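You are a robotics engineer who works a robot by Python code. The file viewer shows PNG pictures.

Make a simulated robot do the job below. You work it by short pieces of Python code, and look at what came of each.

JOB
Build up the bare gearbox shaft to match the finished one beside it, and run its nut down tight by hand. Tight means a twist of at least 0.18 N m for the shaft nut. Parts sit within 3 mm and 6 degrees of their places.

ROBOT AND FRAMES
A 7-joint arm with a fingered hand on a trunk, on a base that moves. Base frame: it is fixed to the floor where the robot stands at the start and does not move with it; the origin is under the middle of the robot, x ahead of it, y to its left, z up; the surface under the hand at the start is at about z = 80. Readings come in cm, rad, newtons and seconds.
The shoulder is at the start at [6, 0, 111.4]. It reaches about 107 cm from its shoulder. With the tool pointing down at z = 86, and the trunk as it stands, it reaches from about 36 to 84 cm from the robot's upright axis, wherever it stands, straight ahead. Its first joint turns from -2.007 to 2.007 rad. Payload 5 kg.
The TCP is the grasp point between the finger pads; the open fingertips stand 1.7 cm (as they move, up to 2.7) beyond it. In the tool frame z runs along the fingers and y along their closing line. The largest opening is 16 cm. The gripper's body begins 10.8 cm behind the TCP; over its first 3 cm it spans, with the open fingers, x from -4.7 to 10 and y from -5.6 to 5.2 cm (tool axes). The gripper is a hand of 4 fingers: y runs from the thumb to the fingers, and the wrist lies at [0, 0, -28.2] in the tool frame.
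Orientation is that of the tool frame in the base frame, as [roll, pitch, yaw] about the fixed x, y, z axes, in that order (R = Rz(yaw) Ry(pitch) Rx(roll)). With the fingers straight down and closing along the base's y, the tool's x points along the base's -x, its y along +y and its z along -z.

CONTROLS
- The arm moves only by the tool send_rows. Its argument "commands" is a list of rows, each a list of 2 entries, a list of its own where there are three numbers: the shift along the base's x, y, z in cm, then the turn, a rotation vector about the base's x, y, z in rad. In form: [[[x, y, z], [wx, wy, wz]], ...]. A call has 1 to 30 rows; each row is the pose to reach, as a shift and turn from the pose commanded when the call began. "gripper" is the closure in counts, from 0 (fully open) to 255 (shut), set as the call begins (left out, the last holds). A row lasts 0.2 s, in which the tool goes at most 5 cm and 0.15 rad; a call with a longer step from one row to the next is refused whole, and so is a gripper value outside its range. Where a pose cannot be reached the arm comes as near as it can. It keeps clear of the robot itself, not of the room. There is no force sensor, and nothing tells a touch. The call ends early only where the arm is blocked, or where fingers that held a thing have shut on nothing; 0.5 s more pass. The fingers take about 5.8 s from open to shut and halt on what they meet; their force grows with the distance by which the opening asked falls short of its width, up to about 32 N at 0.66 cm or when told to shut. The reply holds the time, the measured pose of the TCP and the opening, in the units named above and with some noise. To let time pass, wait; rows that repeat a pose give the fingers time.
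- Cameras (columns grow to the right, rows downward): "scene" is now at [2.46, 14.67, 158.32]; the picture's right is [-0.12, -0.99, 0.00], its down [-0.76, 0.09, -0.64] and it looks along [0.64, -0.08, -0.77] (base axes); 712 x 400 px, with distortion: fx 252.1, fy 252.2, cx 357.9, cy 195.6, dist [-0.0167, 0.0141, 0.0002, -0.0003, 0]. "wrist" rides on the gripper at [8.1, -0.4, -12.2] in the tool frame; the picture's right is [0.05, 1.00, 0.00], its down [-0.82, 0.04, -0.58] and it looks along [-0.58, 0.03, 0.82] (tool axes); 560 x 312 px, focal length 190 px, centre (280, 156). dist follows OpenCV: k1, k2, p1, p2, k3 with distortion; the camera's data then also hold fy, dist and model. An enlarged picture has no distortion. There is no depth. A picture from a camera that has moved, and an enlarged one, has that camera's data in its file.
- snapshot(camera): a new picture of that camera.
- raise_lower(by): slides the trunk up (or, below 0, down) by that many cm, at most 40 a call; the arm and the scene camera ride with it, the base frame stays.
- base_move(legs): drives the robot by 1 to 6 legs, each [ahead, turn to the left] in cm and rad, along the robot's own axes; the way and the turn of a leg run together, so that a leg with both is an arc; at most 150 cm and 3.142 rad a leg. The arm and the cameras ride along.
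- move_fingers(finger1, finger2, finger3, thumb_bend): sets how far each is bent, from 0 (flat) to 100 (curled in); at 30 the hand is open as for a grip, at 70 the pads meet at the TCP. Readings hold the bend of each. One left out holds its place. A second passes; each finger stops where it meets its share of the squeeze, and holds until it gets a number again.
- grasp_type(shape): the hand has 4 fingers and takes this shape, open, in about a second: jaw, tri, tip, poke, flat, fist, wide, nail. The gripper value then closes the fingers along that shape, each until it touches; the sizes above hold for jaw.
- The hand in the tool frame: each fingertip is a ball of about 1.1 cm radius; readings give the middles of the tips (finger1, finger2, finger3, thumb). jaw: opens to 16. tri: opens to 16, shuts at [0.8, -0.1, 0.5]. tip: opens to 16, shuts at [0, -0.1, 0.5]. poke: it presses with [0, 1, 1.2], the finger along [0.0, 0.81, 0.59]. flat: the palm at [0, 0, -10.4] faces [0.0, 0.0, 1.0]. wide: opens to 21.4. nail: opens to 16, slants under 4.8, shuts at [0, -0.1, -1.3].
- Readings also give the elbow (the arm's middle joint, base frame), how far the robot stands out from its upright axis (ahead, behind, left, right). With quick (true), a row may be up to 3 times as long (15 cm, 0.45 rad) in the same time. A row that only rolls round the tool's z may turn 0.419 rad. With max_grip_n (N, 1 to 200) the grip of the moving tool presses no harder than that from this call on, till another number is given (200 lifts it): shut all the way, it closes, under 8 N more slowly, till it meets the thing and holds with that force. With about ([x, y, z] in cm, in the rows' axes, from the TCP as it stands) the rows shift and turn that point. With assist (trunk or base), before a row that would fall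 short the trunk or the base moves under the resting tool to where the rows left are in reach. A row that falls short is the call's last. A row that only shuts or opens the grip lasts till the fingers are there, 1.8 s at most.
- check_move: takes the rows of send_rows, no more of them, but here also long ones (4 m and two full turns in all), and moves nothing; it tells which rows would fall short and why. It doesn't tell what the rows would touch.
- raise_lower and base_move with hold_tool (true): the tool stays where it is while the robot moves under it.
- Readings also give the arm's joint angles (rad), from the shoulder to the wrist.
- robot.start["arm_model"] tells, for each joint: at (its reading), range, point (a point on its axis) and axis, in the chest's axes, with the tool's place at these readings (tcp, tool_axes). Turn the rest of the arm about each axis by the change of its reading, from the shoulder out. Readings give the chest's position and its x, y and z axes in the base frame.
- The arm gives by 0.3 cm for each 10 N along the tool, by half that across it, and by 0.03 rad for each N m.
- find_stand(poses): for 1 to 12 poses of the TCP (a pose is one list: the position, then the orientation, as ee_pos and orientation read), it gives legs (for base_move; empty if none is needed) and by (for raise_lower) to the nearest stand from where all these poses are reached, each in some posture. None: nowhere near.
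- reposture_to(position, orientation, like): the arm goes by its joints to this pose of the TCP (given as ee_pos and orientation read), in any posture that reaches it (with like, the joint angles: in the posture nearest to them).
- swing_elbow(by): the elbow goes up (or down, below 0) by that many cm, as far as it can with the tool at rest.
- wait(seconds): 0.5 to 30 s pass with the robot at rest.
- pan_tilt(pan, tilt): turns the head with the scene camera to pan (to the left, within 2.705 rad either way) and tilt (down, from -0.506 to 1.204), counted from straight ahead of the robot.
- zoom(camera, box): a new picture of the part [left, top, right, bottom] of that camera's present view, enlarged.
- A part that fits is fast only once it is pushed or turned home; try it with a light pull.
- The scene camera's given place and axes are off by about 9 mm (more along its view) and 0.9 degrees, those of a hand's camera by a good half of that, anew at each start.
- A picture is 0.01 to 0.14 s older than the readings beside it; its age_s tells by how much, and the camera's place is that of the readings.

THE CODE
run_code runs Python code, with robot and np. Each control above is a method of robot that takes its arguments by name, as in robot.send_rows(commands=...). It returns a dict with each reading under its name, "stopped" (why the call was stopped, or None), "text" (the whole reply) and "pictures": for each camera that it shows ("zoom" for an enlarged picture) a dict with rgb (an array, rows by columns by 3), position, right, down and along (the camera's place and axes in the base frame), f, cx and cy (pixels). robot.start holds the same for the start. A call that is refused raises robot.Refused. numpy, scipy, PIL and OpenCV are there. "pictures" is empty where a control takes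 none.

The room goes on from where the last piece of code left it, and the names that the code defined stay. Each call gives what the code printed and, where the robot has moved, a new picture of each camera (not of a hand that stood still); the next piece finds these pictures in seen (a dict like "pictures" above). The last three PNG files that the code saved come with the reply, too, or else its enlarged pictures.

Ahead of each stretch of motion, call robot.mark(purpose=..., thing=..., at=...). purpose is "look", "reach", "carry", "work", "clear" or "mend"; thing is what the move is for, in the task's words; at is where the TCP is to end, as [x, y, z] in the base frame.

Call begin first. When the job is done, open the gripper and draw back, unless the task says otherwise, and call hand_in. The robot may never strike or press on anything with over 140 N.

Request:
begin()

```text
The code runs in /workdir/runs/start0.
time: 0.0
ee_pos: [54.93, -1.66, 111.37]
orientation: [-3.141, -0.001, 3.141]
opening: 15.97
shape: jaw
bend: [30.0, 30.0, 30.0, 30.0]
fingertips: [[2.96, 8.98, 0.7], [-0.03, 8.94, 0.72], [-2.98, 9.05, 0.76], [0.02, -9.23, 0.41]]
joint angles: [0.117, 0.173, 0.096, 1.737, -0.44, 1.463, -2.009]
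elbow: [16.52, -0.87, 149.07]
trunk travel left (down, up): [-72.3, 26.7]
robot x, y, heading: [0.23, -0.2, 0.003]
stands out: [61.0, 30.2, 34.5, 34.5]
chest position: [-0.07, -0.05, 111.4]
chest axes: [[1.0, 0.0, 0.0], [0.0, 1.0, -0.0001], [0.0, 0.0001, 1.0]]
head pan, tilt: [-0.117, 0.874]
at 0 s; pictures: scene, wrist
```

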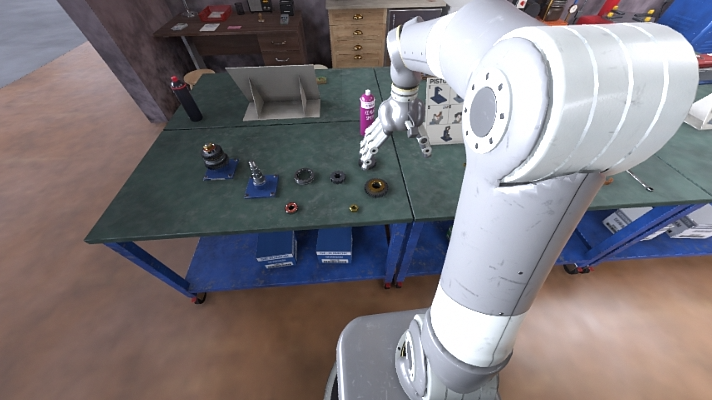

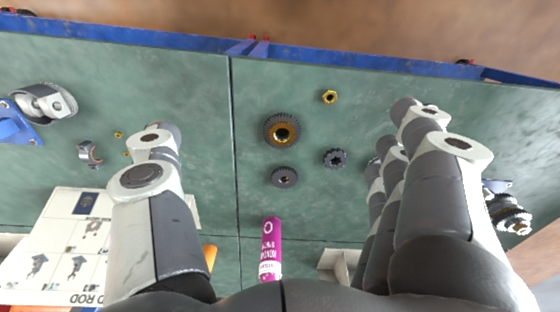

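```python
from PIL import Image
print(robot.start.keys())
print(robot.start['arm_model'])
def z(cam,box,name):
    r=robot.zoom(camera=cam,box=box)
    p=r['pictures']['zoom']
    Image.fromarray(p['rgb']).save(name)
    print(name,p['rgb'].shape,{k:v for k,v in p.items() if k!='rgb'})
    return p
z1=z('scene',[185,125,405,235],'a.png')
z2=z('scene',[190,135,250,185],'b.png')
z3=z('scene',[235,152,295,202],'c.png')
```

```text
dict_keys(['stopped', 'text', 'time', 'ee_pos', 'orientation', 'opening', 'shape', 'bend', 'fingertips', 'joint angles', 'elbow', 'trunk travel left (down, up)', 'robot x, y, heading', 'stands out', 'chest position', 'chest axes', 'head pan, tilt', 'pictures', 'arm_model'])
{'at': [0.11641, 0.17261, 0.09582, 1.73695, -0.43912, 1.46189, -2.00852], 'range': [[-1.95477, 1.95477], [-0.31416, 2.70526], [-2.56563, 2.56563], [0.03491, 2.56563], [-2.86234, 2.86234], [-2.86234, 2.86234], [-3.00197, 3.00197]], 'point': [[6.0, -0.01, -9.99], [5.99, -0.01, 0.01], [7.97, -0.24, 11.44], [16.49, -0.85, 37.44], [29.66, -1.14, 37.0], [54.88, -1.54, 28.14], [54.88, -1.54, 21.14]], 'axis': [[0.0, 0.0001, -1.0], [0.1161, 0.9932, 0.0001], [0.1705, -0.02, 0.9851], [0.022, 0.9996, 0.0165], [0.9433, -0.0153, -0.3315], [0.3671, 0.7843, -0.5001], [0.0002, -0.0001, -1.0]], 'slides': [False, False, False, False, False, False, False], 'tcp': [54.89, -1.55, -0.03], 'tool_axes': [[-1.0, 0.0, -0.0002], [0.0, 1.0, -0.0001], [0.0002, -0.0001, -1.0]]}
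a.png (398, 712, 3) {'position': array([  2.46,  14.67, 158.32]), 'right': array([-1.173e-01, -9.931e-01,  1.000e-04]), 'down': array([-0.7622,  0.09  , -0.641 ]), 'along': array([ 0.6366, -0.0753, -0.7675]), 'f': 812.7, 'cx': 559.7, 'cy': 249.4, 'age_s': 0.054}
b.png (398, 712, 3) {'position': array([  2.46,  14.67, 158.32]), 'right': array([-1.173e-01, -9.931e-01,  1.000e-04]), 'down': array([-0.7622,  0.09  , -0.641 ]), 'along': array([ 0.6366, -0.0753, -0.7675]), 'f': 1992.9, 'cx': 1449.9, 'cy': 481.5, 'age_s': 0.054}
c.png (398, 712, 3) {'position': array([  2.46,  14.67, 158.32]), 'right': array([-1.173e-01, -9.931e-01,  1.000e-04]), 'down': array([-0.7622,  0.09  , -0.641 ]), 'along': array([ 0.6366, -0.0753, -0.7675]), 'f': 1999.5, 'cx': 1094.3, 'cy': 346.5, 'age_s': 0.054}
at 0 s; pictures: a.png, b.png, c.png
```

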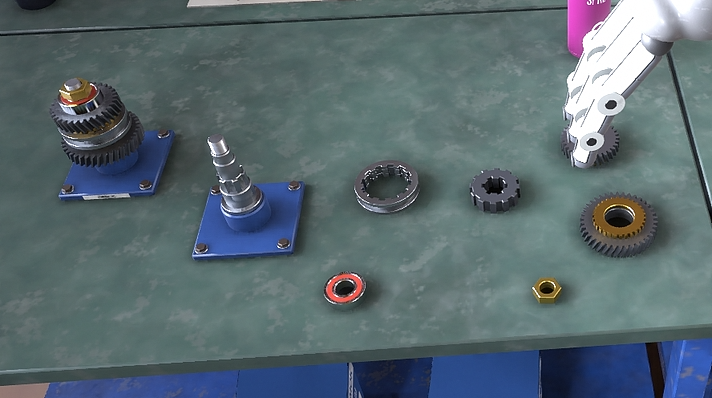

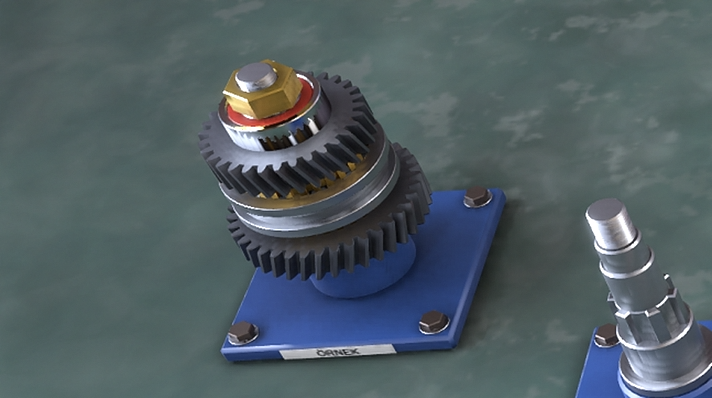

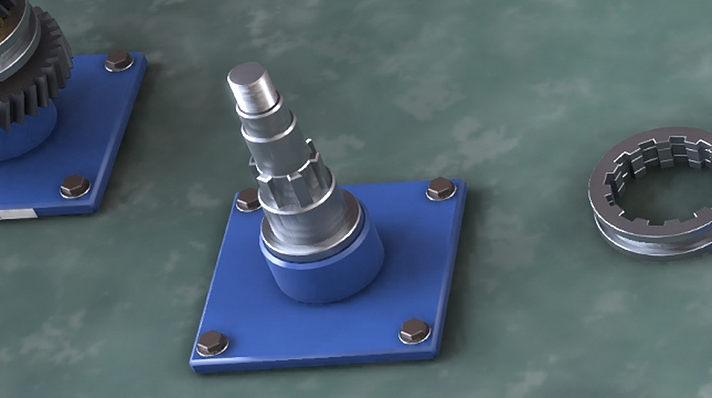

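```python
z4=z('scene',[288,160,352,196],'a.png')
z5=z('scene',[345,150,405,200],'b.png')
z6=z('wrist',[240,80,380,200],'c.png')
```

```text
a.png (398, 712, 3) {'position': array([  2.46,  14.67, 158.32]), 'right': array([-1.173e-01, -9.931e-01,  1.000e-04]), 'down': array([-0.7622,  0.09  , -0.641 ]), 'along': array([ 0.6366, -0.0753, -0.7675]), 'f': 2777.2, 'cx': 774.3, 'cy': 393.0, 'age_s': 0.054}
b.png (398, 712, 3) {'position': array([  2.46,  14.67, 158.32]), 'right': array([-1.173e-01, -9.931e-01,  1.000e-04]), 'down': array([-0.7622,  0.09  , -0.641 ]), 'along': array([ 0.6366, -0.0753, -0.7675]), 'f': 2002.9, 'cx': 219.8, 'cy': 362.4, 'age_s': 0.054}
c.png (312, 560, 3) {'position': array([ 46.77,  -2.12, 123.61]), 'right': array([-5.140e-02,  9.987e-01,  6.000e-04]), 'down': array([0.8154, 0.0417, 0.5774]), 'along': array([ 0.5765,  0.0302, -0.8165]), 'f': 493.1, 'cx': 202.0, 'cy': 197.6, 'age_s': 0.026}
at 0 s; pictures: a.png, b.png, c.png
```

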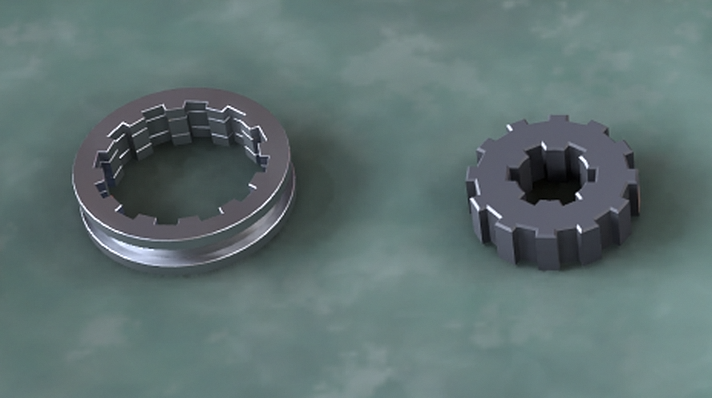

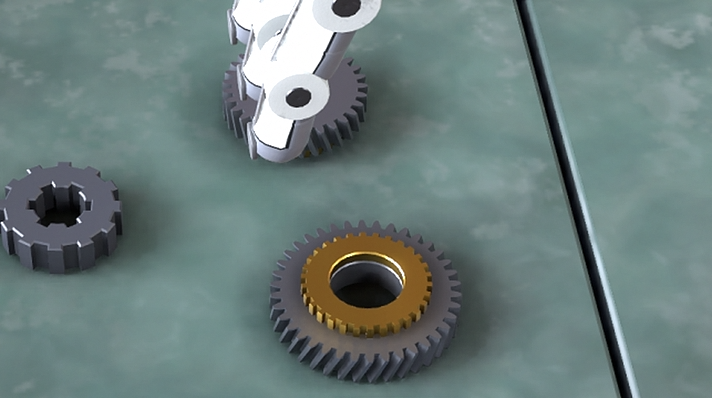

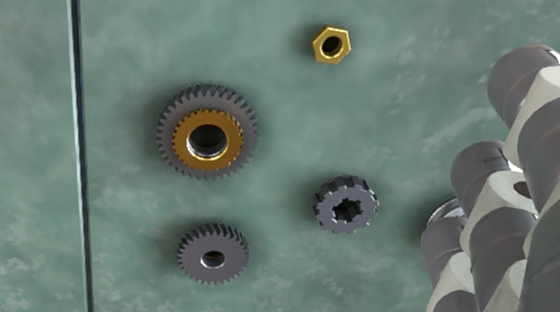

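```python
import cv2, pickle
from scipy.spatial.transform import Rotation as Rot
from scipy.optimize import least_squares
np.set_printoptions(precision=3,suppress=True,linewidth=160)
def ray(p,u,v):
    d=np.array(p['right'])*(u-p['cx'])/p['f']+np.array(p['down'])*(v-p['cy'])/p['f']+np.array(p['along'])
    return np.array(p['position'],float),d/np.linalg.norm(d)
def onz(p,u,v,zz):
    o,d=ray(p,u,v); return o+d*(zz-o[2])/d[2]
def proj(p,X):
    X=np.asarray(X,float)-np.array(p['position'])
    w=X@np.array(p['along'])
    return np.stack([p['cx']+p['f']*(X@np.array(p['right']))/w,p['cy']+p['f']*(X@np.array(p['down']))/w],-1)
def tri(rays):
    A=np.zeros((3,3));b=np.zeros(3)
    for o,d in rays:
        M=np.eye(3)-np.outer(d,d);A+=M;b+=M@o
    X=np.linalg.solve(A,b)
    return X,[np.linalg.norm(np.cross(X-o,d)) for o,d in rays]
print('big',tri([ray(z5,366,281),ray(z6,208,141)]))
print('hub',tri([ray(z4,552,175),ray(z6,346,210)]))
print('nut',tri([ray(z1,547,287),ray(z6,332,46)]))
for n,(u,v) in dict(sleeve=(387,182),bearing=(344,288),pl1=(193,256),pl2=(294,251),pl3=(304,181)).items():
    print(n,onz(z1,u,v,81.5))
print(onz(z3,191,363,81),onz(z3,437,352,81),onz(z3,464,179,81))
print(onz(z2,222,352,81),onz(z2,455,341,81),onz(z2,505,189,81))
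print(robot.start['pictures']['wrist'].keys())
```

```text
big (array([68.24 , -0.447, 84.312]), [np.float64(0.0005100011292143281), np.float64(0.0005100011292101443)])
hub (array([76.374, 14.312, 83.036]), [np.float64(0.13773055586714342), np.float64(0.13773055586717808)])
nut (array([59.587,  9.401, 82.818]), [np.float64(0.0014359447159405106), np.float64(0.0014359447159572167)])
sleeve [80.396 28.464 81.5  ]
bearing [63.257 33.207 81.5  ]
pl1 [70.391 51.803 81.5  ]
pl2 [69.753 39.606 81.5  ]
pl3 [81.872 39.386 81.5  ]
[70.823 52.097 81.   ] [70.108 39.939 81.   ] [82.335 39.606 81.   ]
[83.241 71.201 81.   ] [82.62  58.998 81.   ] [94.776 58.567 81.   ]
dict_keys(['position', 'right', 'down', 'along', 'f', 'cx', 'cy', 'age_s', 'rgb'])
at 0 s; pictures: none, as the robot has not moved
```

```python
z7=z('scene',[60,170,560,400],'a.png')
print('edge',onz(z1,0,373,80.5),onz(z1,712,325,80.5))
poses=[[76.5,45.8,100,np.pi,0,np.pi],[76.5,45.8,86,np.pi,0,np.pi],[68,-0.5,83,np.pi,0,np.pi],[81,-0.5,83,np.pi,0,np.pi],[59.6,9.4,82,np.pi,0,np.pi],[63,33,82,np.pi,0,np.pi]]
r=robot.find_stand(poses=poses);print(r['text'])
z8=z('scene',[280,192,365,222],'b.png')
z9=z('scene',[340,70,450,175],'c.png')
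```

```text
a.png (398, 712, 3) {'position': array([  2.46,  14.67, 158.32]), 'right': array([-0.117, -0.993,  0.   ]), 'down': array([-0.762,  0.09 , -0.641]), 'along': array([ 0.637, -0.075, -0.767]), 'f': 359.2, 'cx': 422.3, 'cy': 102.3, 'age_s': 0.054}
edge [56.567 70.654 80.5  ] [53.616 -9.137 80.5  ]
legs: [[0.0, 0.321], [23.72, 0.0], [0.0, -0.321]]
by: 0.0
b.png (398, 712, 3) {'position': array([  2.46,  14.67, 158.32]), 'right': array([-0.117, -0.993,  0.   ]), 'down': array([-0.762,  0.09 , -0.641]), 'along': array([ 0.637, -0.075, -0.767]), 'f': 2109.9, 'cx': 652.5, 'cy': 103.3, 'age_s': 0.054}
c.png (398, 712, 3) {'position': array([  2.46,  14.67, 158.32]), 'right': array([-0.117, -0.993,  0.   ]), 'down': array([-0.762,  0.09 , -0.641]), 'along': array([ 0.637, -0.075, -0.767]), 'f': 949.2, 'cx': 215.4, 'cy': 475.0, 'age_s': 0.054}
at 0 s; pictures: scene, wrist, a.png, b.png, c.png
```

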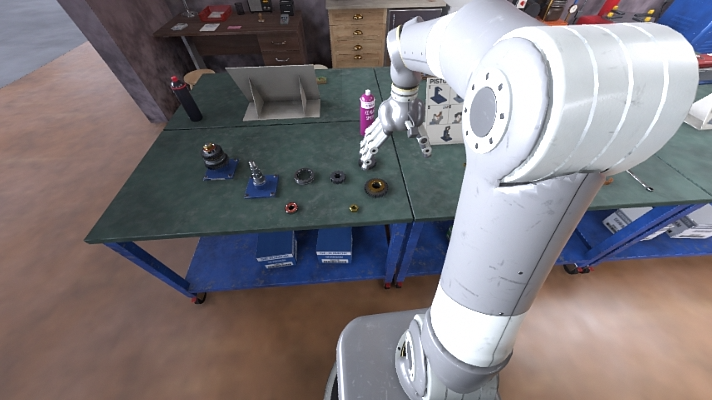

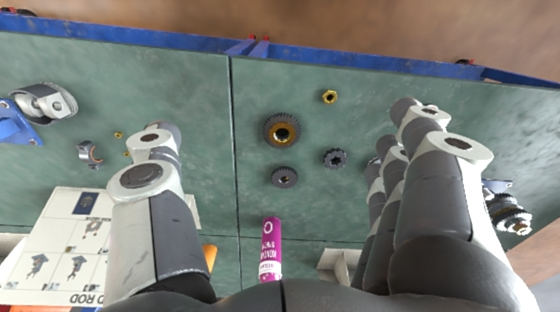

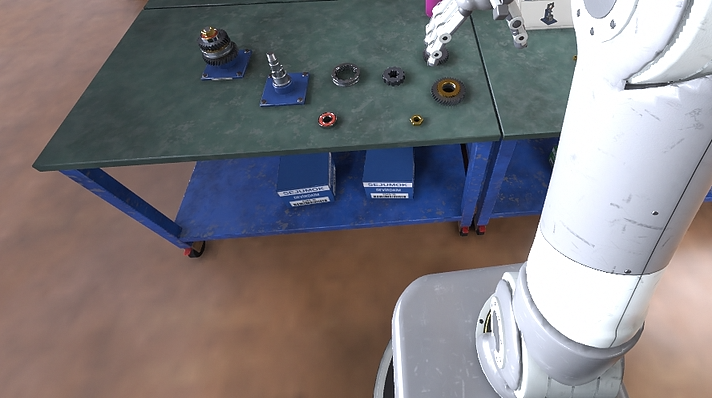

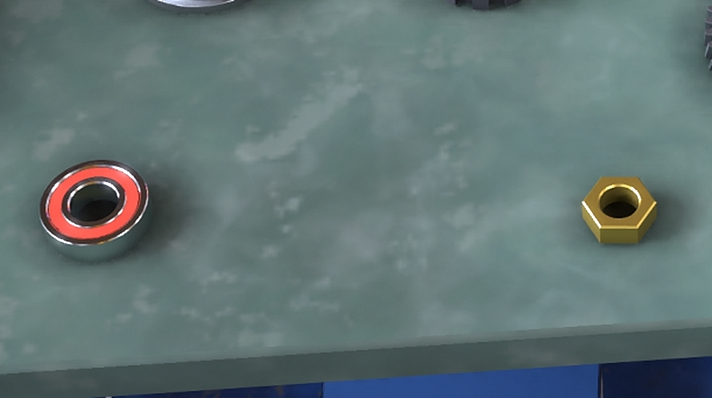

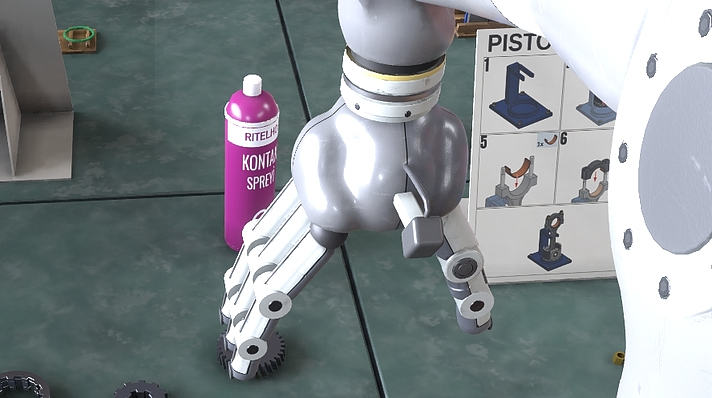

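```python
import time
print('shelf',onz(z7,340,229,20),onz(z7,340,229,15),'base',onz(z7,450,272,30),onz(z7,450,272,40))
t=time.time()
for i in range(4):
    r=robot.zoom(camera='wrist',box=[240,80,333.33,132]);p=r['pictures']['zoom']
    print({k:v for k,v in p.items() if k!='rgb'},r.get('ee_pos'),r.get('orientation'))
print(time.time()-t, r.keys(), r['text'])
```

```text
shelf [57.395 40.282 20.   ] [59.381 41.208 15.   ] base [34.526  1.558 30.   ] [32.027  2.58  40.   ]
{'position': array([ 46.77,  -2.12, 123.61]), 'right': array([-0.051,  0.999,  0.001]), 'down': array([0.815, 0.042, 0.577]), 'along': array([ 0.577,  0.03 , -0.817]), 'f': 1137.8, 'cx': 240.1, 'cy': 456.0, 'age_s': 0.026} None None
{'position': array([ 46.77,  -2.12, 123.61]), 'right': array([-0.051,  0.999,  0.001]), 'down': array([0.815, 0.042, 0.577]), 'along': array([ 0.577,  0.03 , -0.817]), 'f': 1137.8, 'cx': 240.1, 'cy': 456.0, 'age_s': 0.026} None None
{'position': array([ 46.77,  -2.12, 123.61]), 'right': array([-0.051,  0.999,  0.001]), 'down': array([0.815, 0.042, 0.577]), 'along': array([ 0.577,  0.03 , -0.817]), 'f': 1137.8, 'cx': 240.1, 'cy': 456.0, 'age_s': 0.026} None None
{'position': array([ 46.77,  -2.12, 123.61]), 'right': array([-0.051,  0.999,  0.001]), 'down': array([0.815, 0.042, 0.577]), 'along': array([ 0.577,  0.03 , -0.817]), 'f': 1137.8, 'cx': 240.1, 'cy': 456.0, 'age_s': 0.026} None None
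1.0889897346496582 dict_keys(['stopped', 'text', '6.00 times; it has an f, cx and cy of its own', 'pictures']) 6.00 times; it has an f, cx and cy of its own
at 0 s; pictures: 014_zoom.png, 015_zoom.png, 016_zoom.png
```

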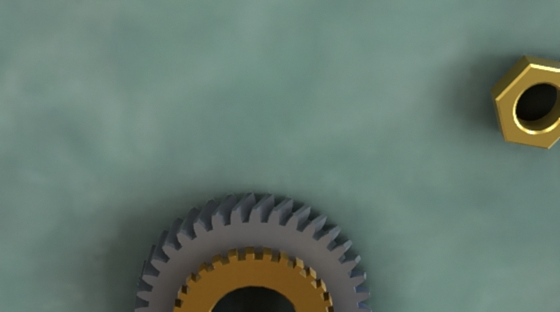

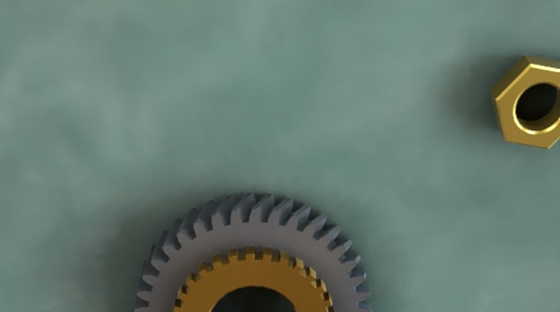

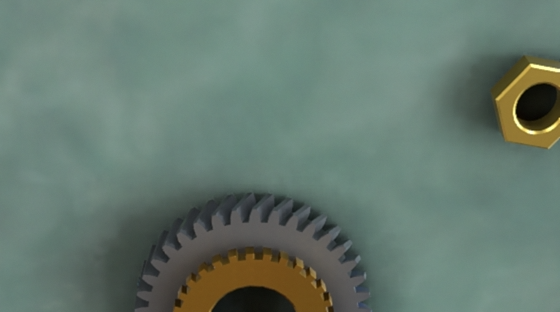

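```python
CAM={'wrist':(560,312,189.63,280,156),'scene':(712,400,252.1,357.9,195.6)}
def mosaic(cam,box,s=6.0):
    W,H,f0,cx0,cy0=CAM[cam]
    l,t,r_,b=box; l=max(l,0);t=max(t,0);r_=min(r_,W);b=min(b,H)
    tw,th=W/s,(H-2*(cam=='scene'))/s
    def starts(a,b,w,M):
        if b-a<=w*0.93: return [min(max((a+b-w)/2,0),M-w)]
        a2=max(a-0.03*w,0);b2=min(b+0.03*w,M)
        n=int(np.ceil((b2-a2-w)/(w*0.9)))+1
        return np.linspace(a2,max(b2-w,a2),max(n,1))
    f=f0*s;cx=(cx0-l)*s;cy=(cy0-t)*s
    w,h=int((r_-l)*s),int((b-t)*s)
    acc=np.zeros((h,w,3),np.float32);wt=np.zeros((h,w),np.float32)
    for y in starts(t,b,th,H):
        for x in starts(l,r_,tw,W):
            p=robot.zoom(camera=cam,box=[float(x),float(y),float(min(x+tw,W)),float(min(y+th,H))])['pictures']['zoom']
            k=f/p['f']
            M=np.array([[k,0,cx-0.5-k*(p['cx']-0.5)],[0,k,cy-0.5-k*(p['cy']-0.5)]])
            hh,ww=p['rgb'].shape[:2]
            m=np.minimum.outer(np.minimum(np.arange(hh),np.arange(hh)[::-1]),np.minimum(np.arange(ww),np.arange(ww)[::-1])).clip(0,20).astype(np.float32)+0.01
            im=cv2.warpAffine(p['rgb'].astype(np.float32),M,(w,h),flags=cv2.INTER_CUBIC,borderMode=cv2.BORDER_REPLICATE)
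            mm=cv2.warpAffine(m,M,(w,h))
            acc+=im*mm[...,None];wt+=mm
    out=dict(p);out.update(rgb=(acc/np.maximum(wt,1e-6)[...,None]).clip(0,255).astype(np.uint8),f=f,cx=cx-0.5,cy=cy-0.5,cam=cam)
    return out
def campose(cam):
    p=robot.snapshot(camera=cam)['pictures'][cam];return p
def look(cam,X,rad,s=6.0):
    p=campose(cam);X=np.array(X,float)
    uv=proj(p,X);d=(X-p['position'])@p['along'];k=p['f']*rad/d*np.linalg.norm(X-p['position'])/d
    return mosaic(cam,[uv[0]-k,uv[1]-k,uv[0]+k,uv[1]+k],s)
def crop(p,box,k=1.0):
    l,t,r_,b=box
    M=np.array([[k,0,-l*k],[0,k,-t*k]],float)
    q=dict(p);q.update(rgb=cv2.warpAffine(p['rgb'] if k>=0.7 else cv2.GaussianBlur(p['rgb'],(0,0),0.4/k),M,(int((r_-l)*k),int((b-t)*k)),flags=cv2.INTER_CUBIC),f=p['f']*k,cx=(p['cx']-l)*k,cy=(p['cy']-t)*k)
    return q
def around(p,X,rad,size=800):
    X=np.array(X,float);uv=proj(p,X);d=(X-p['position'])@p['along'];k=p['f']*rad/d
    return crop(p,[uv[0]-k,uv[1]-k,uv[0]+k,uv[1]+k],size/(2*k))
def save(p,name):
    Image.fromarray(p['rgb'] if isinstance(p,dict) else p).save(name)
S0=mosaic('scene',[185,125,410,235])
W0=mosaic('wrist',[235,75,545,250])
save(S0,'a.png');save(crop(W0,[0,0,1860,1050],0.7),'b.png');save(crop(W0,[1440,560,1860,1020],2),'c.png')
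```

```text
at 0 s; pictures: a.png, b.png, c.png
```

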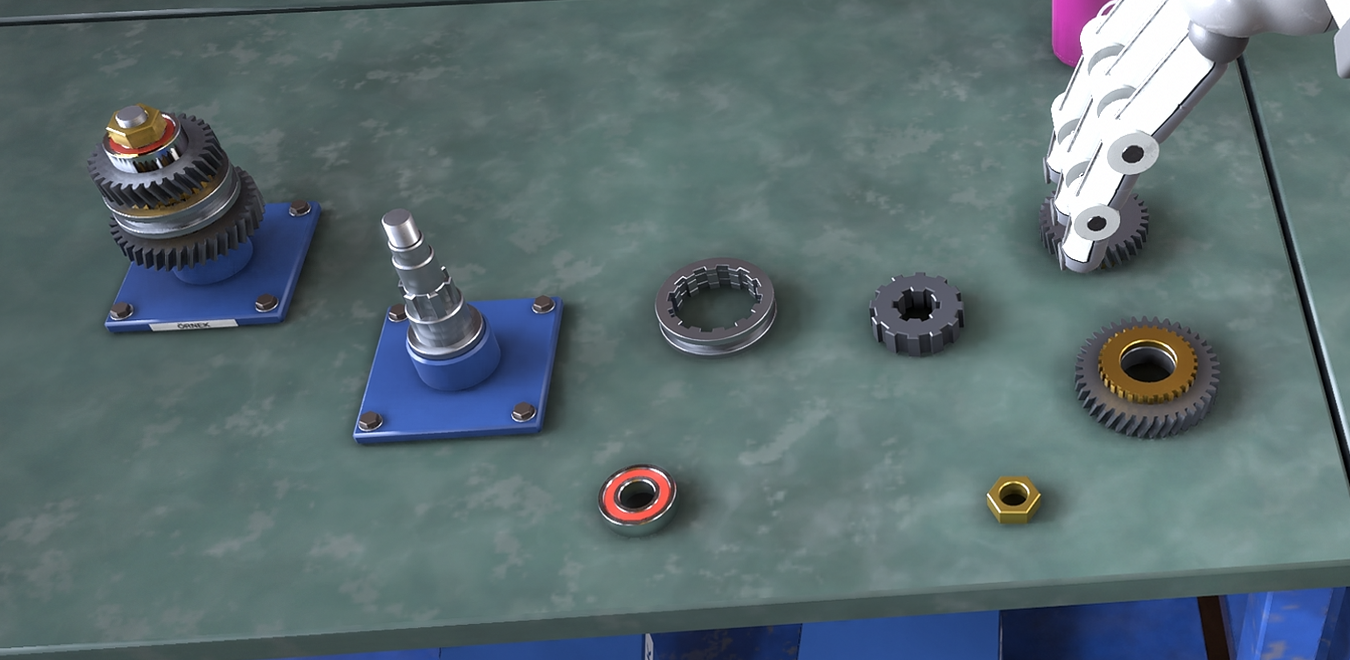

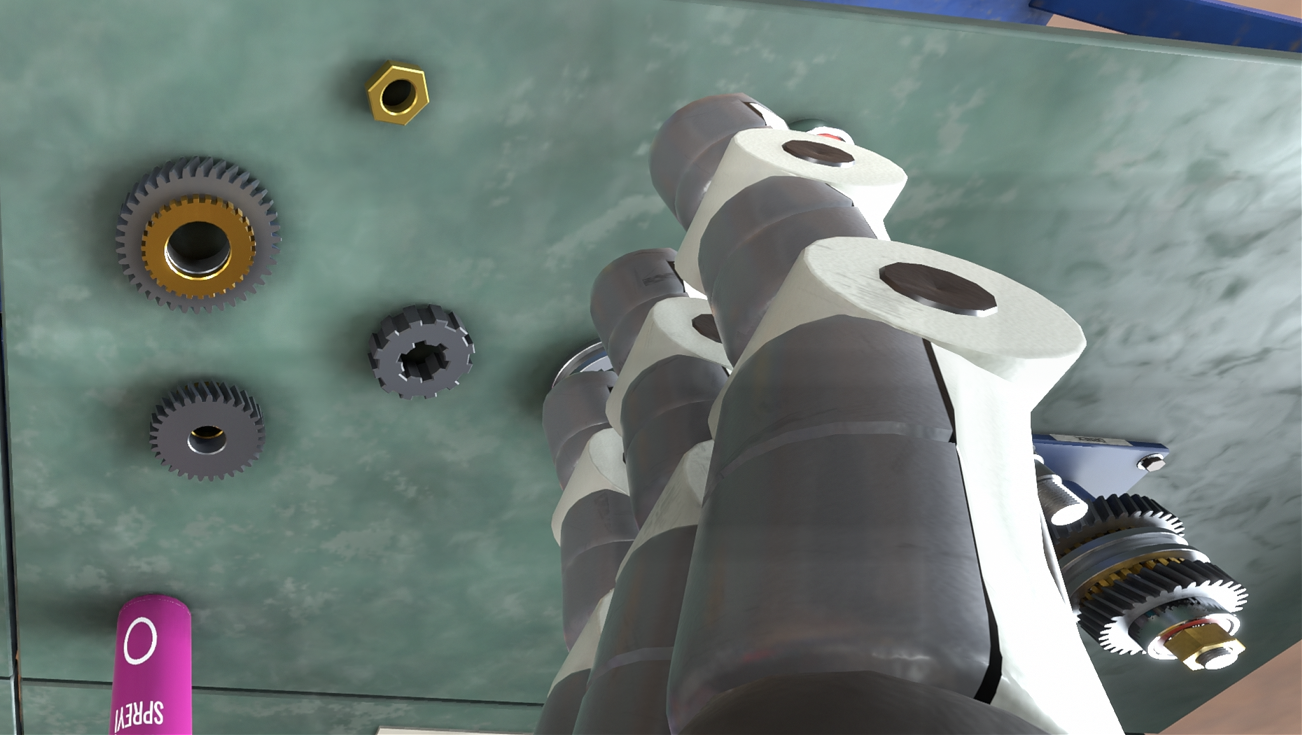

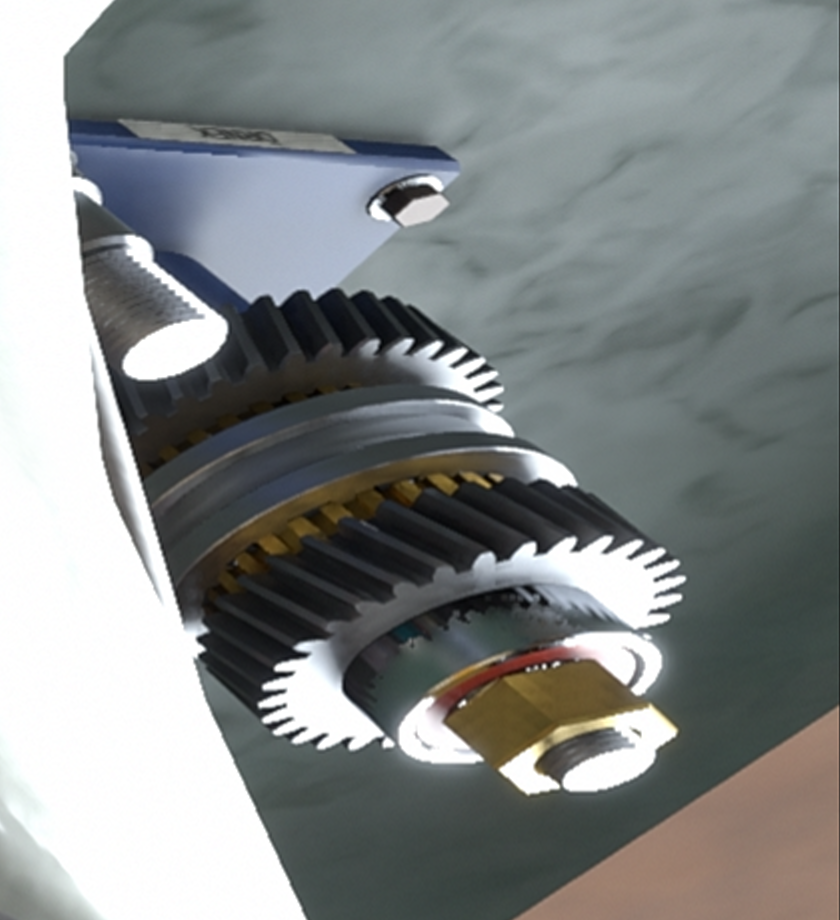

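```python
robot.mark(purpose='reach',thing='big gear (stand within reach of the parts and the bare shaft)',at=[66.6,24.7,111.4])
r=robot.base_move(legs=[[0,1.3],[19,0],[9,-1.25]])
print(r['text'])
```

```text
time: 8.0
ee_pos: [66.15, 26.34, 111.42]
orientation: [-3.141, -0.002, -3.066]
opening: 15.97
shape: jaw
bend: [30.0, 30.0, 30.0, 30.0]
fingertips: [[3.07, 8.98, 0.61], [0.0, 8.98, 0.55], [-2.98, 8.97, 0.61], [0.02, -9.23, 0.41]]
joint angles: [0.117, 0.173, 0.096, 1.737, -0.438, 1.461, -2.009]
elbow: [27.86, 24.0, 148.79]
trunk travel left (down, up): [-72.3, 26.7]
robot x, y, heading: [11.16, 23.52, 0.073]
stands out: [61.0, 30.2, 34.5, 34.5]
chest position: [11.3, 23.81, 111.31]
chest axes: [[0.9971, 0.0758, -0.0002], [-0.0758, 0.9971, 0.0], [0.0002, 0.0, 1.0]]
head pan, tilt: [-0.117, 0.874]
at 8 s; pictures: scene, wrist
```

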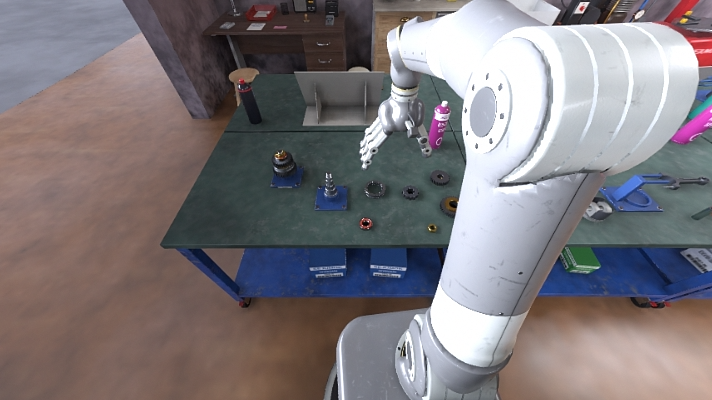

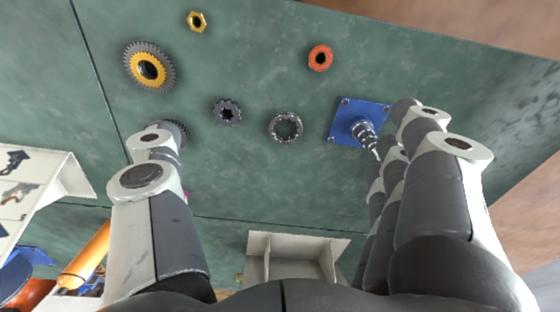

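```python
S1=mosaic('scene',[262,140,470,250])
W1=mosaic('wrist',[110,0,410,215])
save(S1,'a.png');save(crop(W1,[0,0,1800,1290],0.8),'b.png');save(crop(S1,[0,20,560,460],2),'c.png')
print({k:v for k,v in W1.items() if k!='rgb'})
```

```text
{'position': array([ 58.06,  25.31, 123.6 ]), 'right': array([-0.127,  0.992, -0.001]), 'down': array([0.81 , 0.104, 0.578]), 'along': array([ 0.573,  0.073, -0.816]), 'f': 1137.78, 'cx': 1019.5, 'cy': 935.5, 'age_s': 0.031, 'cam': 'wrist'}
at 8 s; pictures: a.png, b.png, c.png
```

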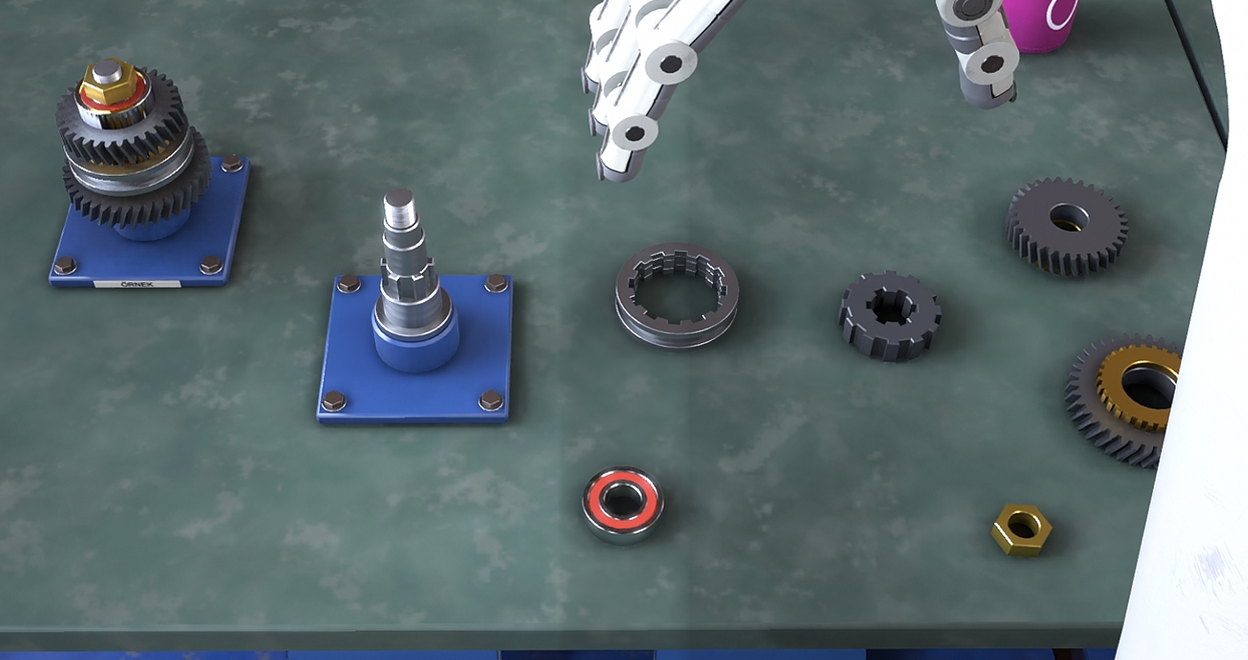

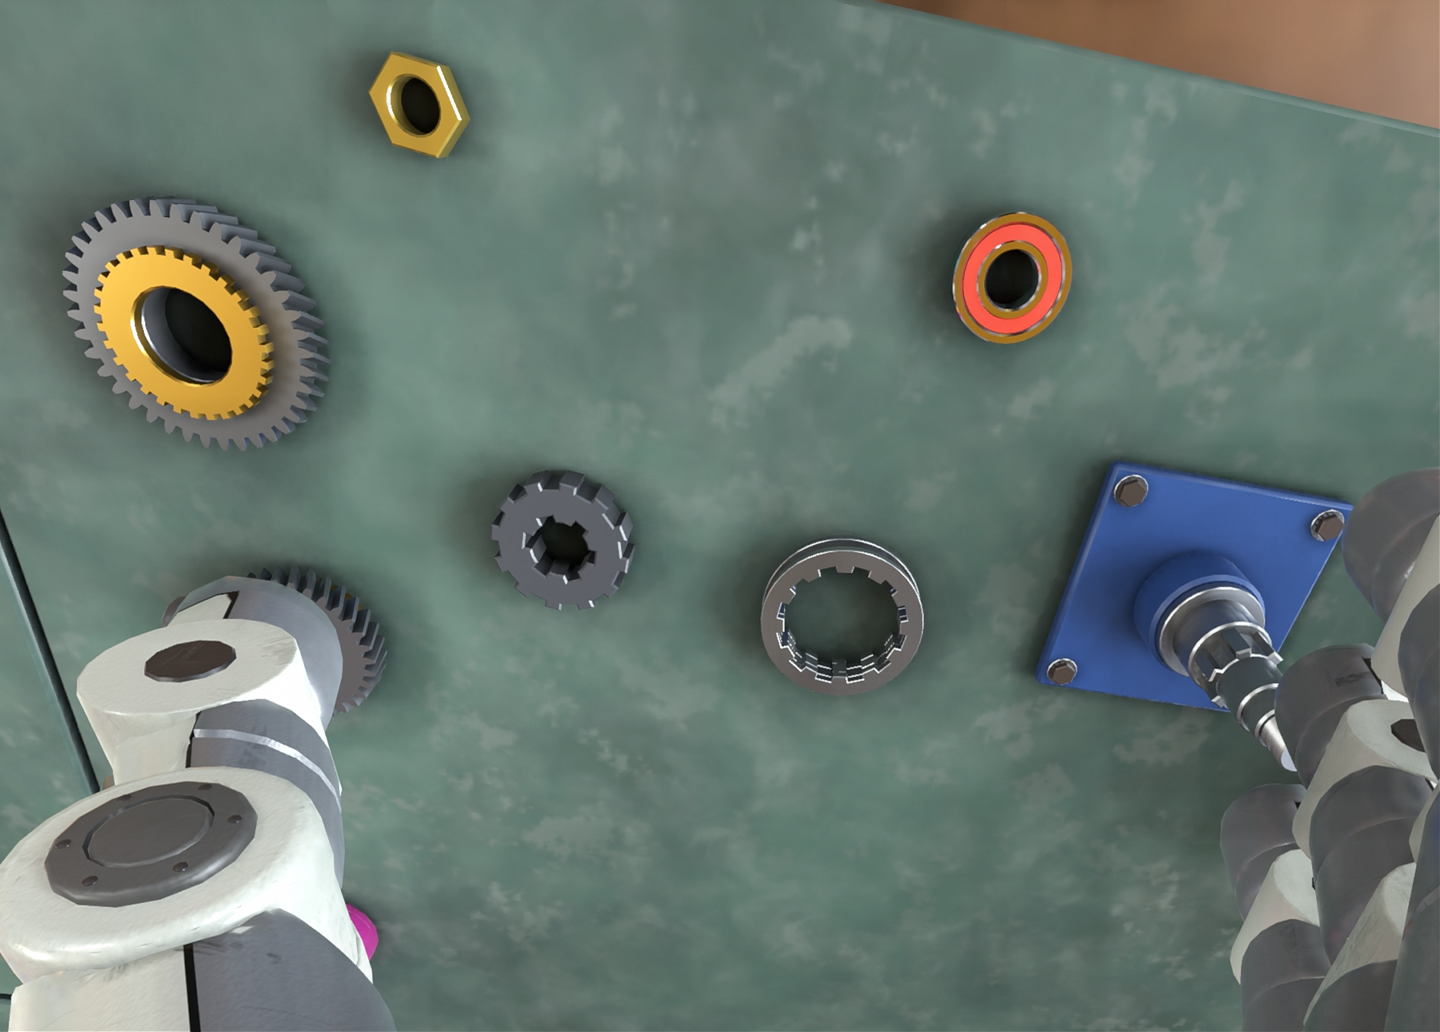

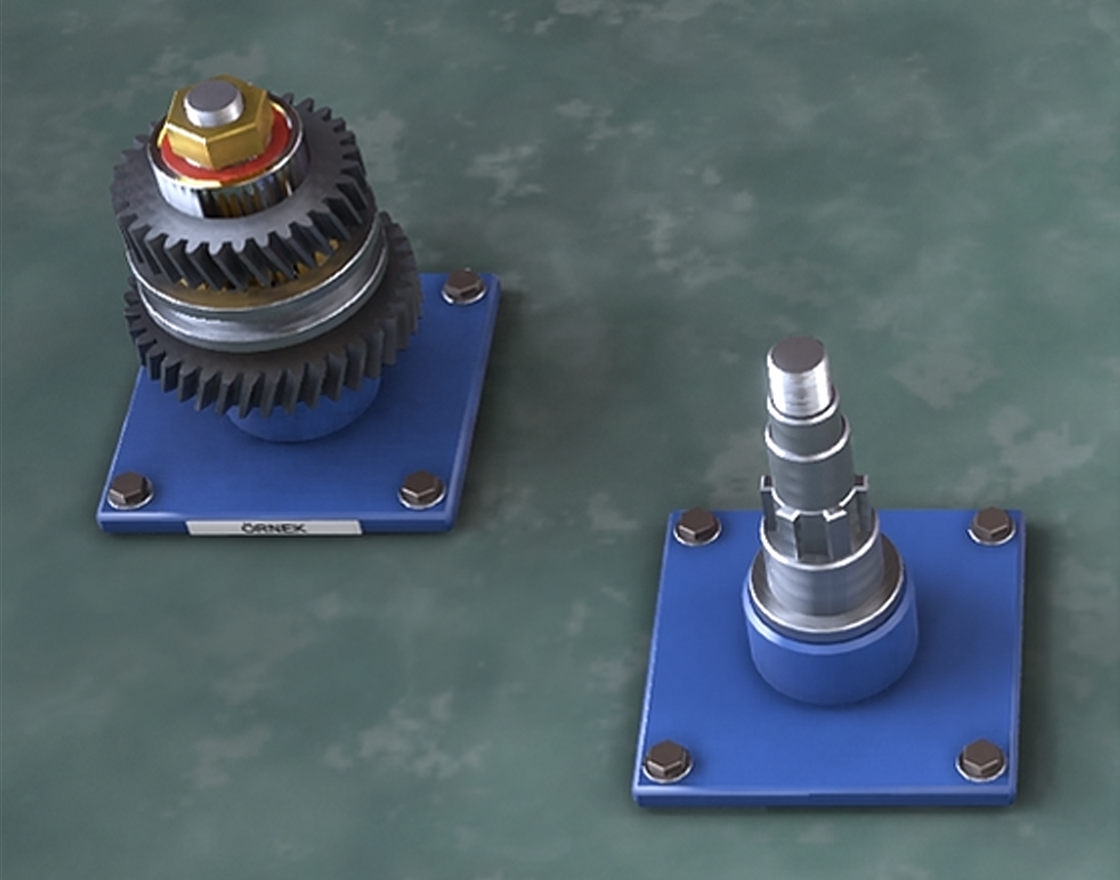

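```python
CAL={'wrist':np.zeros(6),'scene':np.zeros(6)};ZT=80.5
def cor(p,cal=None):
    c=(cal or CAL)[p['cam']]
    raw=p.get('raw') or {k:np.array(p[k],float) for k in('position','right','down','along')}
    R=np.stack([raw['right'],raw['down'],raw['along']],1)
    U,_,Vt=np.linalg.svd(R);R=U@Vt
    R2=R@Rot.from_rotvec(c[3:]).as_matrix()
    q=dict(p);q.update(raw=raw,position=raw['position']+R@c[:3],right=R2[:,0],down=R2[:,1],along=R2[:,2]);return q
def ortho(p,zz,x0,x1,y0,y1,res):
    # rows: x decreasing, cols: y decreasing
    xs=np.arange(x1,x0,-res);ys=np.arange(y1,y0,-res)
    X,Y=np.meshgrid(xs,ys,indexing='ij')
    P=np.stack([X,Y,np.full_like(X,zz)],-1)
    uv=proj(p,P).astype(np.float32)
    uv[((P-p['position'])@p['along'])<1]=-100
    im=cv2.remap(p['rgb'],uv[...,0],uv[...,1],cv2.INTER_CUBIC)
    return im,xs,ys
def onzv(p,uv,zz):
    d=np.outer((uv[:,0]-p['cx'])/p['f'],p['right'])+np.outer((uv[:,1]-p['cy'])/p['f'],p['down'])+p['along']
    return p['position']+d*((zz-p['position'][2])/d[:,2])[:,None]
def prep(p,res=0.06):
    q=cor(p);q=dict(q);q['rgb']=cv2.GaussianBlur(p['rgb'],(0,0),0.8)
    im,xs,ys=ortho(q,ZT,55,112,-9,80,res)
    f=im.astype(np.float32)
    m=((f[...,1]-f[...,0]>6)&(f[...,1]-f[...,2]>-2)&(f[...,1]>50)).astype(np.uint8)
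    m=cv2.erode(cv2.morphologyEx(m,cv2.MORPH_CLOSE,np.ones((3,3))),np.ones((15,15)))
    g=np.log(f.mean(2)+5);g=cv2.GaussianBlur(g,(0,0),1.2)-cv2.GaussianBlur(g,(0,0),6)
    return q,g,m,xs,ys
def match(pa,pb,h=30,sr=30,step=40,thr=0.7):
    qa,ga,ma,xs,ys=prep(pa);qb,gb,mb,_,_=prep(pb);res=xs[0]-xs[1]
    A=[];B=[]
    for i in range(h+sr,len(xs)-h-sr,step):
        for j in range(h+sr,len(ys)-h-sr,step):
            if ma[i-h:i+h+1,j-h:j+h+1].mean()<0.97 or mb[i-h:i+h+1,j-h:j+h+1].mean()<0.97: continue
            c=cv2.matchTemplate(gb[i-h-sr:i+h+sr+1,j-h-sr:j+h+sr+1],ga[i-h:i+h+1,j-h:j+h+1],cv2.TM_CCOEFF_NORMED)
            a,b=np.unravel_index(c.argmax(),c.shape)
            if c[a,b]<thr or a in(0,c.shape[0]-1) or b in(0,c.shape[1]-1): continue
            da=0.5*(c[a-1,b]-c[a+1,b])/(c[a-1,b]-2*c[a,b]+c[a+1,b]);db=0.5*(c[a,b-1]-c[a,b+1])/(c[a,b-1]-2*c[a,b]+c[a,b+1])
            A.append([xs[i],ys[j],ZT]);B.append([xs[i]-(a+da-sr)*res,ys[j]-(b+db-sr)*res,ZT])
    if not A: return None
    return (pa,pb,proj(qa,np.array(A)),proj(qb,np.array(B)))
MM=[m for m in [match(W0,W1),match(S0,S1),match(S0,W0),match(S1,W1),match(S1,W0)] if m]
print([len(m[2]) for m in MM])
def solvecal(MM,extra=None,show=True):
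    global ZT
    def parts(x):
        cal={'wrist':x[:6],'scene':x[6:12]}
        return cal,[(onzv(cor(a,cal),ua,x[12])-onzv(cor(b,cal),ub,x[12]))[:,:2] for a,b,ua,ub in MM]
    def fn(x):
        cal,rs=parts(x)
        o=[r.ravel()/0.03 for r in rs]+[x[:3]/0.3,x[3:6]/0.006,x[6:9]/0.6,x[9:12]/0.01]
        if extra:o.append(extra(cal,x[12]))
        return np.concatenate(o)
    s=least_squares(fn,np.r_[CAL['wrist'],CAL['scene'],ZT],loss='soft_l1',f_scale=2,x_scale=np.r_[[.1]*3,[.002]*3,[.1]*3,[.002]*3,.1])
    cal,rs=parts(s.x);sd=np.sqrt(np.diag(np.linalg.inv(s.jac.T@s.jac)))
    CAL.update(cal);ZT=s.x[12]
    if show:
        print('wrist',s.x[:3],np.degrees(s.x[3:6]),'sd',sd[:3],np.degrees(sd[3:6]));print('scene',s.x[6:9],np.degrees(s.x[9:12]),'sd',sd[6:9],np.degrees(sd[9:12]));print('ZT',ZT,sd[12])
        for r_ in rs:print(len(r_),np.median(r_,0),np.median(np.abs(r_),0))
solvecal(MM)
```

```text
[160, 267, 145, 213, 121]
wrist [ 0.289 -0.042  0.007] [-0.288  0.568 -0.296] sd [0.319 0.281 0.287] [0.008 0.027 0.038]
scene [-0.653  0.733 -1.176] [ 0.112 -0.355 -0.132] sd [0.278 0.272 0.262] [0.01  0.03  0.035]
ZT 79.70692444144014 0.28473505360797224
160 [-0.007 -0.   ] [0.01  0.011]
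267 [0.005 0.001] [0.01  0.009]
145 [0.009 0.003] [0.015 0.009]
213 [-0.009 -0.004] [0.013 0.01 ]
121 [0.009 0.007] [0.012 0.012]
at 8 s; pictures: none, as the robot has not moved
```

```python
cS0,cS1,cW0,cW1=map(cor,(S0,S1,W0,W1))
pts={'big':[(cS0,1148,361),(cW0,198/.7,250/.7),(cW1,182/.8,335/.8)],
'hub':[(cS0,917,305),(cS1,891,307),(cW0,422/.7,360/.7),(cW1,559/.8,547/.8)],
'sleeve':[(cS0,716,299),(cS1,678,288),(cW1,843/.8,623/.8)],
'small':[(cS1,1069,217),(cW0,207/.7,440/.7)],
'bearing':[(cS0,637,494),(cS1,623,499),(cW1,1012/.8,278/.8)],
'nut':[(cS0,1014,494),(cS1,1023,525),(cW0,398/.7,96/.7),(cW1,412/.8,105/.8)],
'top':[(cS0,397,217),(cS1,399,197),(cW0,1440+174/2,560+348/2)],
'top2':[(cS0,131,114),(cS1,106,68),(cW0,1440+608/2,560+769/2)]}
P={}
for n,l in pts.items():
    X,e=tri([ray(*a) for a in l]);P[n]=X;print(n,X,X[2]-ZT,np.array(e))
def orth(p,X,rad,n=400):
    return ortho(p,X[2],X[0]-rad,X[0]+rad,X[1]-rad,X[1]+rad,2*rad/n)[0][:n,:n]
save(np.vstack([np.hstack([orth(v,P[n],5,450) for v in vs]) for n,vs in [('big',(cS0,cW0,cW1)),('hub',(cS1,cW0,cW1))]]),'a.png')
save(np.vstack([np.hstack([orth(v,P[n],5,450) for n,v in l]) for l in [[('sleeve',cS1),('sleeve',cW1),('small',cW0)],[('bearing',cW1),('nut',cW0),('nut',cW1)]]]),'b.png')
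LOG=[]
def logr(r,p=None):
    p=p or campose('wrist')
    R=np.stack([p['right'],p['down'],p['along']],1);U,_,Vt=np.linalg.svd(R);R=U@Vt
    LOG.append((R.T@(np.array(r['ee_pos'])-p['position']),R.T@Rot.from_euler('xyz',r['orientation']).as_matrix()))
def toolpose(p=None):
    p=p or campose('wrist');p=p.get('raw') or p
    R=np.stack([p['right'],p['down'],p['along']],1);U,_,Vt=np.linalg.svd(R);R=U@Vt
    t=np.mean([l[0] for l in LOG],0);Q=Rot.from_matrix([l[1] for l in LOG]).mean().as_matrix()
    return p['position']+R@t,R@Q
logr(robot.start,W0);logr(r,W1)
def draw(p,Pts,col=(255,0,0),closed=True):
    uv=proj(p,Pts);cv2.polylines(p['rgb'],[np.round(uv*16).astype(np.int32)],closed,col,1,cv2.LINE_AA,4)
def circ(c,rad,R=np.eye(3),n=90):
    a=np.linspace(0,2*np.pi,n,endpoint=False);return np.array(c)+rad*(np.outer(np.cos(a),R[:,0])+np.outer(np.sin(a),R[:,1]))
def ball(p,c,rad):
    d=c-p['position'];L=np.linalg.norm(d);d/=L;u=np.cross(d,p['down']);u/=np.linalg.norm(u);v=np.cross(d,u)
    return circ(c-d*rad**2/L,rad*np.sqrt(1-rad**2/L**2),np.stack([u,v,d],1))
Wh=cor(mosaic('wrist',[110,85,460,200],4))
tp,tR=toolpose(Wh);print(tp,tR)
for c in [[3,8.98,.63],[0,8.98,.63],[-3,8.98,.63],[0,-9.23,.41]]:draw(Wh,ball(Wh,tp+tR@np.array(c),1.1))
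save(Wh,'c.png')
```

```text
big [69.72   0.387 82.116] 2.408604835200137 [0.035 0.017 0.051]
hub [77.453 15.787 81.547] 1.8398382691237174 [0.04  0.053 0.012 0.042]
sleeve [79.588 30.087 81.702] 1.995518208044743 [0.093 0.013 0.095]
small [84.859  2.041 82.115] 2.407677824657739 [0.001 0.001]
bearing [62.936 34.756 81.163] 1.4565411093228988 [0.017 0.016 0.009]
nut [60.305 10.585 80.947] 1.2405698244422467 [0.018 0.052 0.004 0.038]
top [76.375 47.763 94.32 ] 14.61356694677022 [0.026 0.015 0.013]
top2 [89.04  67.306 94.3  ] 14.592994142899144 [0.098 0.049 0.065]
[ 66.158  26.355 111.391] [[-0.997 -0.075 -0.001]
 [-0.075  0.997 -0.001]
 [ 0.001 -0.001 -1.   ]]
at 8 s; pictures: a.png, b.png, c.png
```

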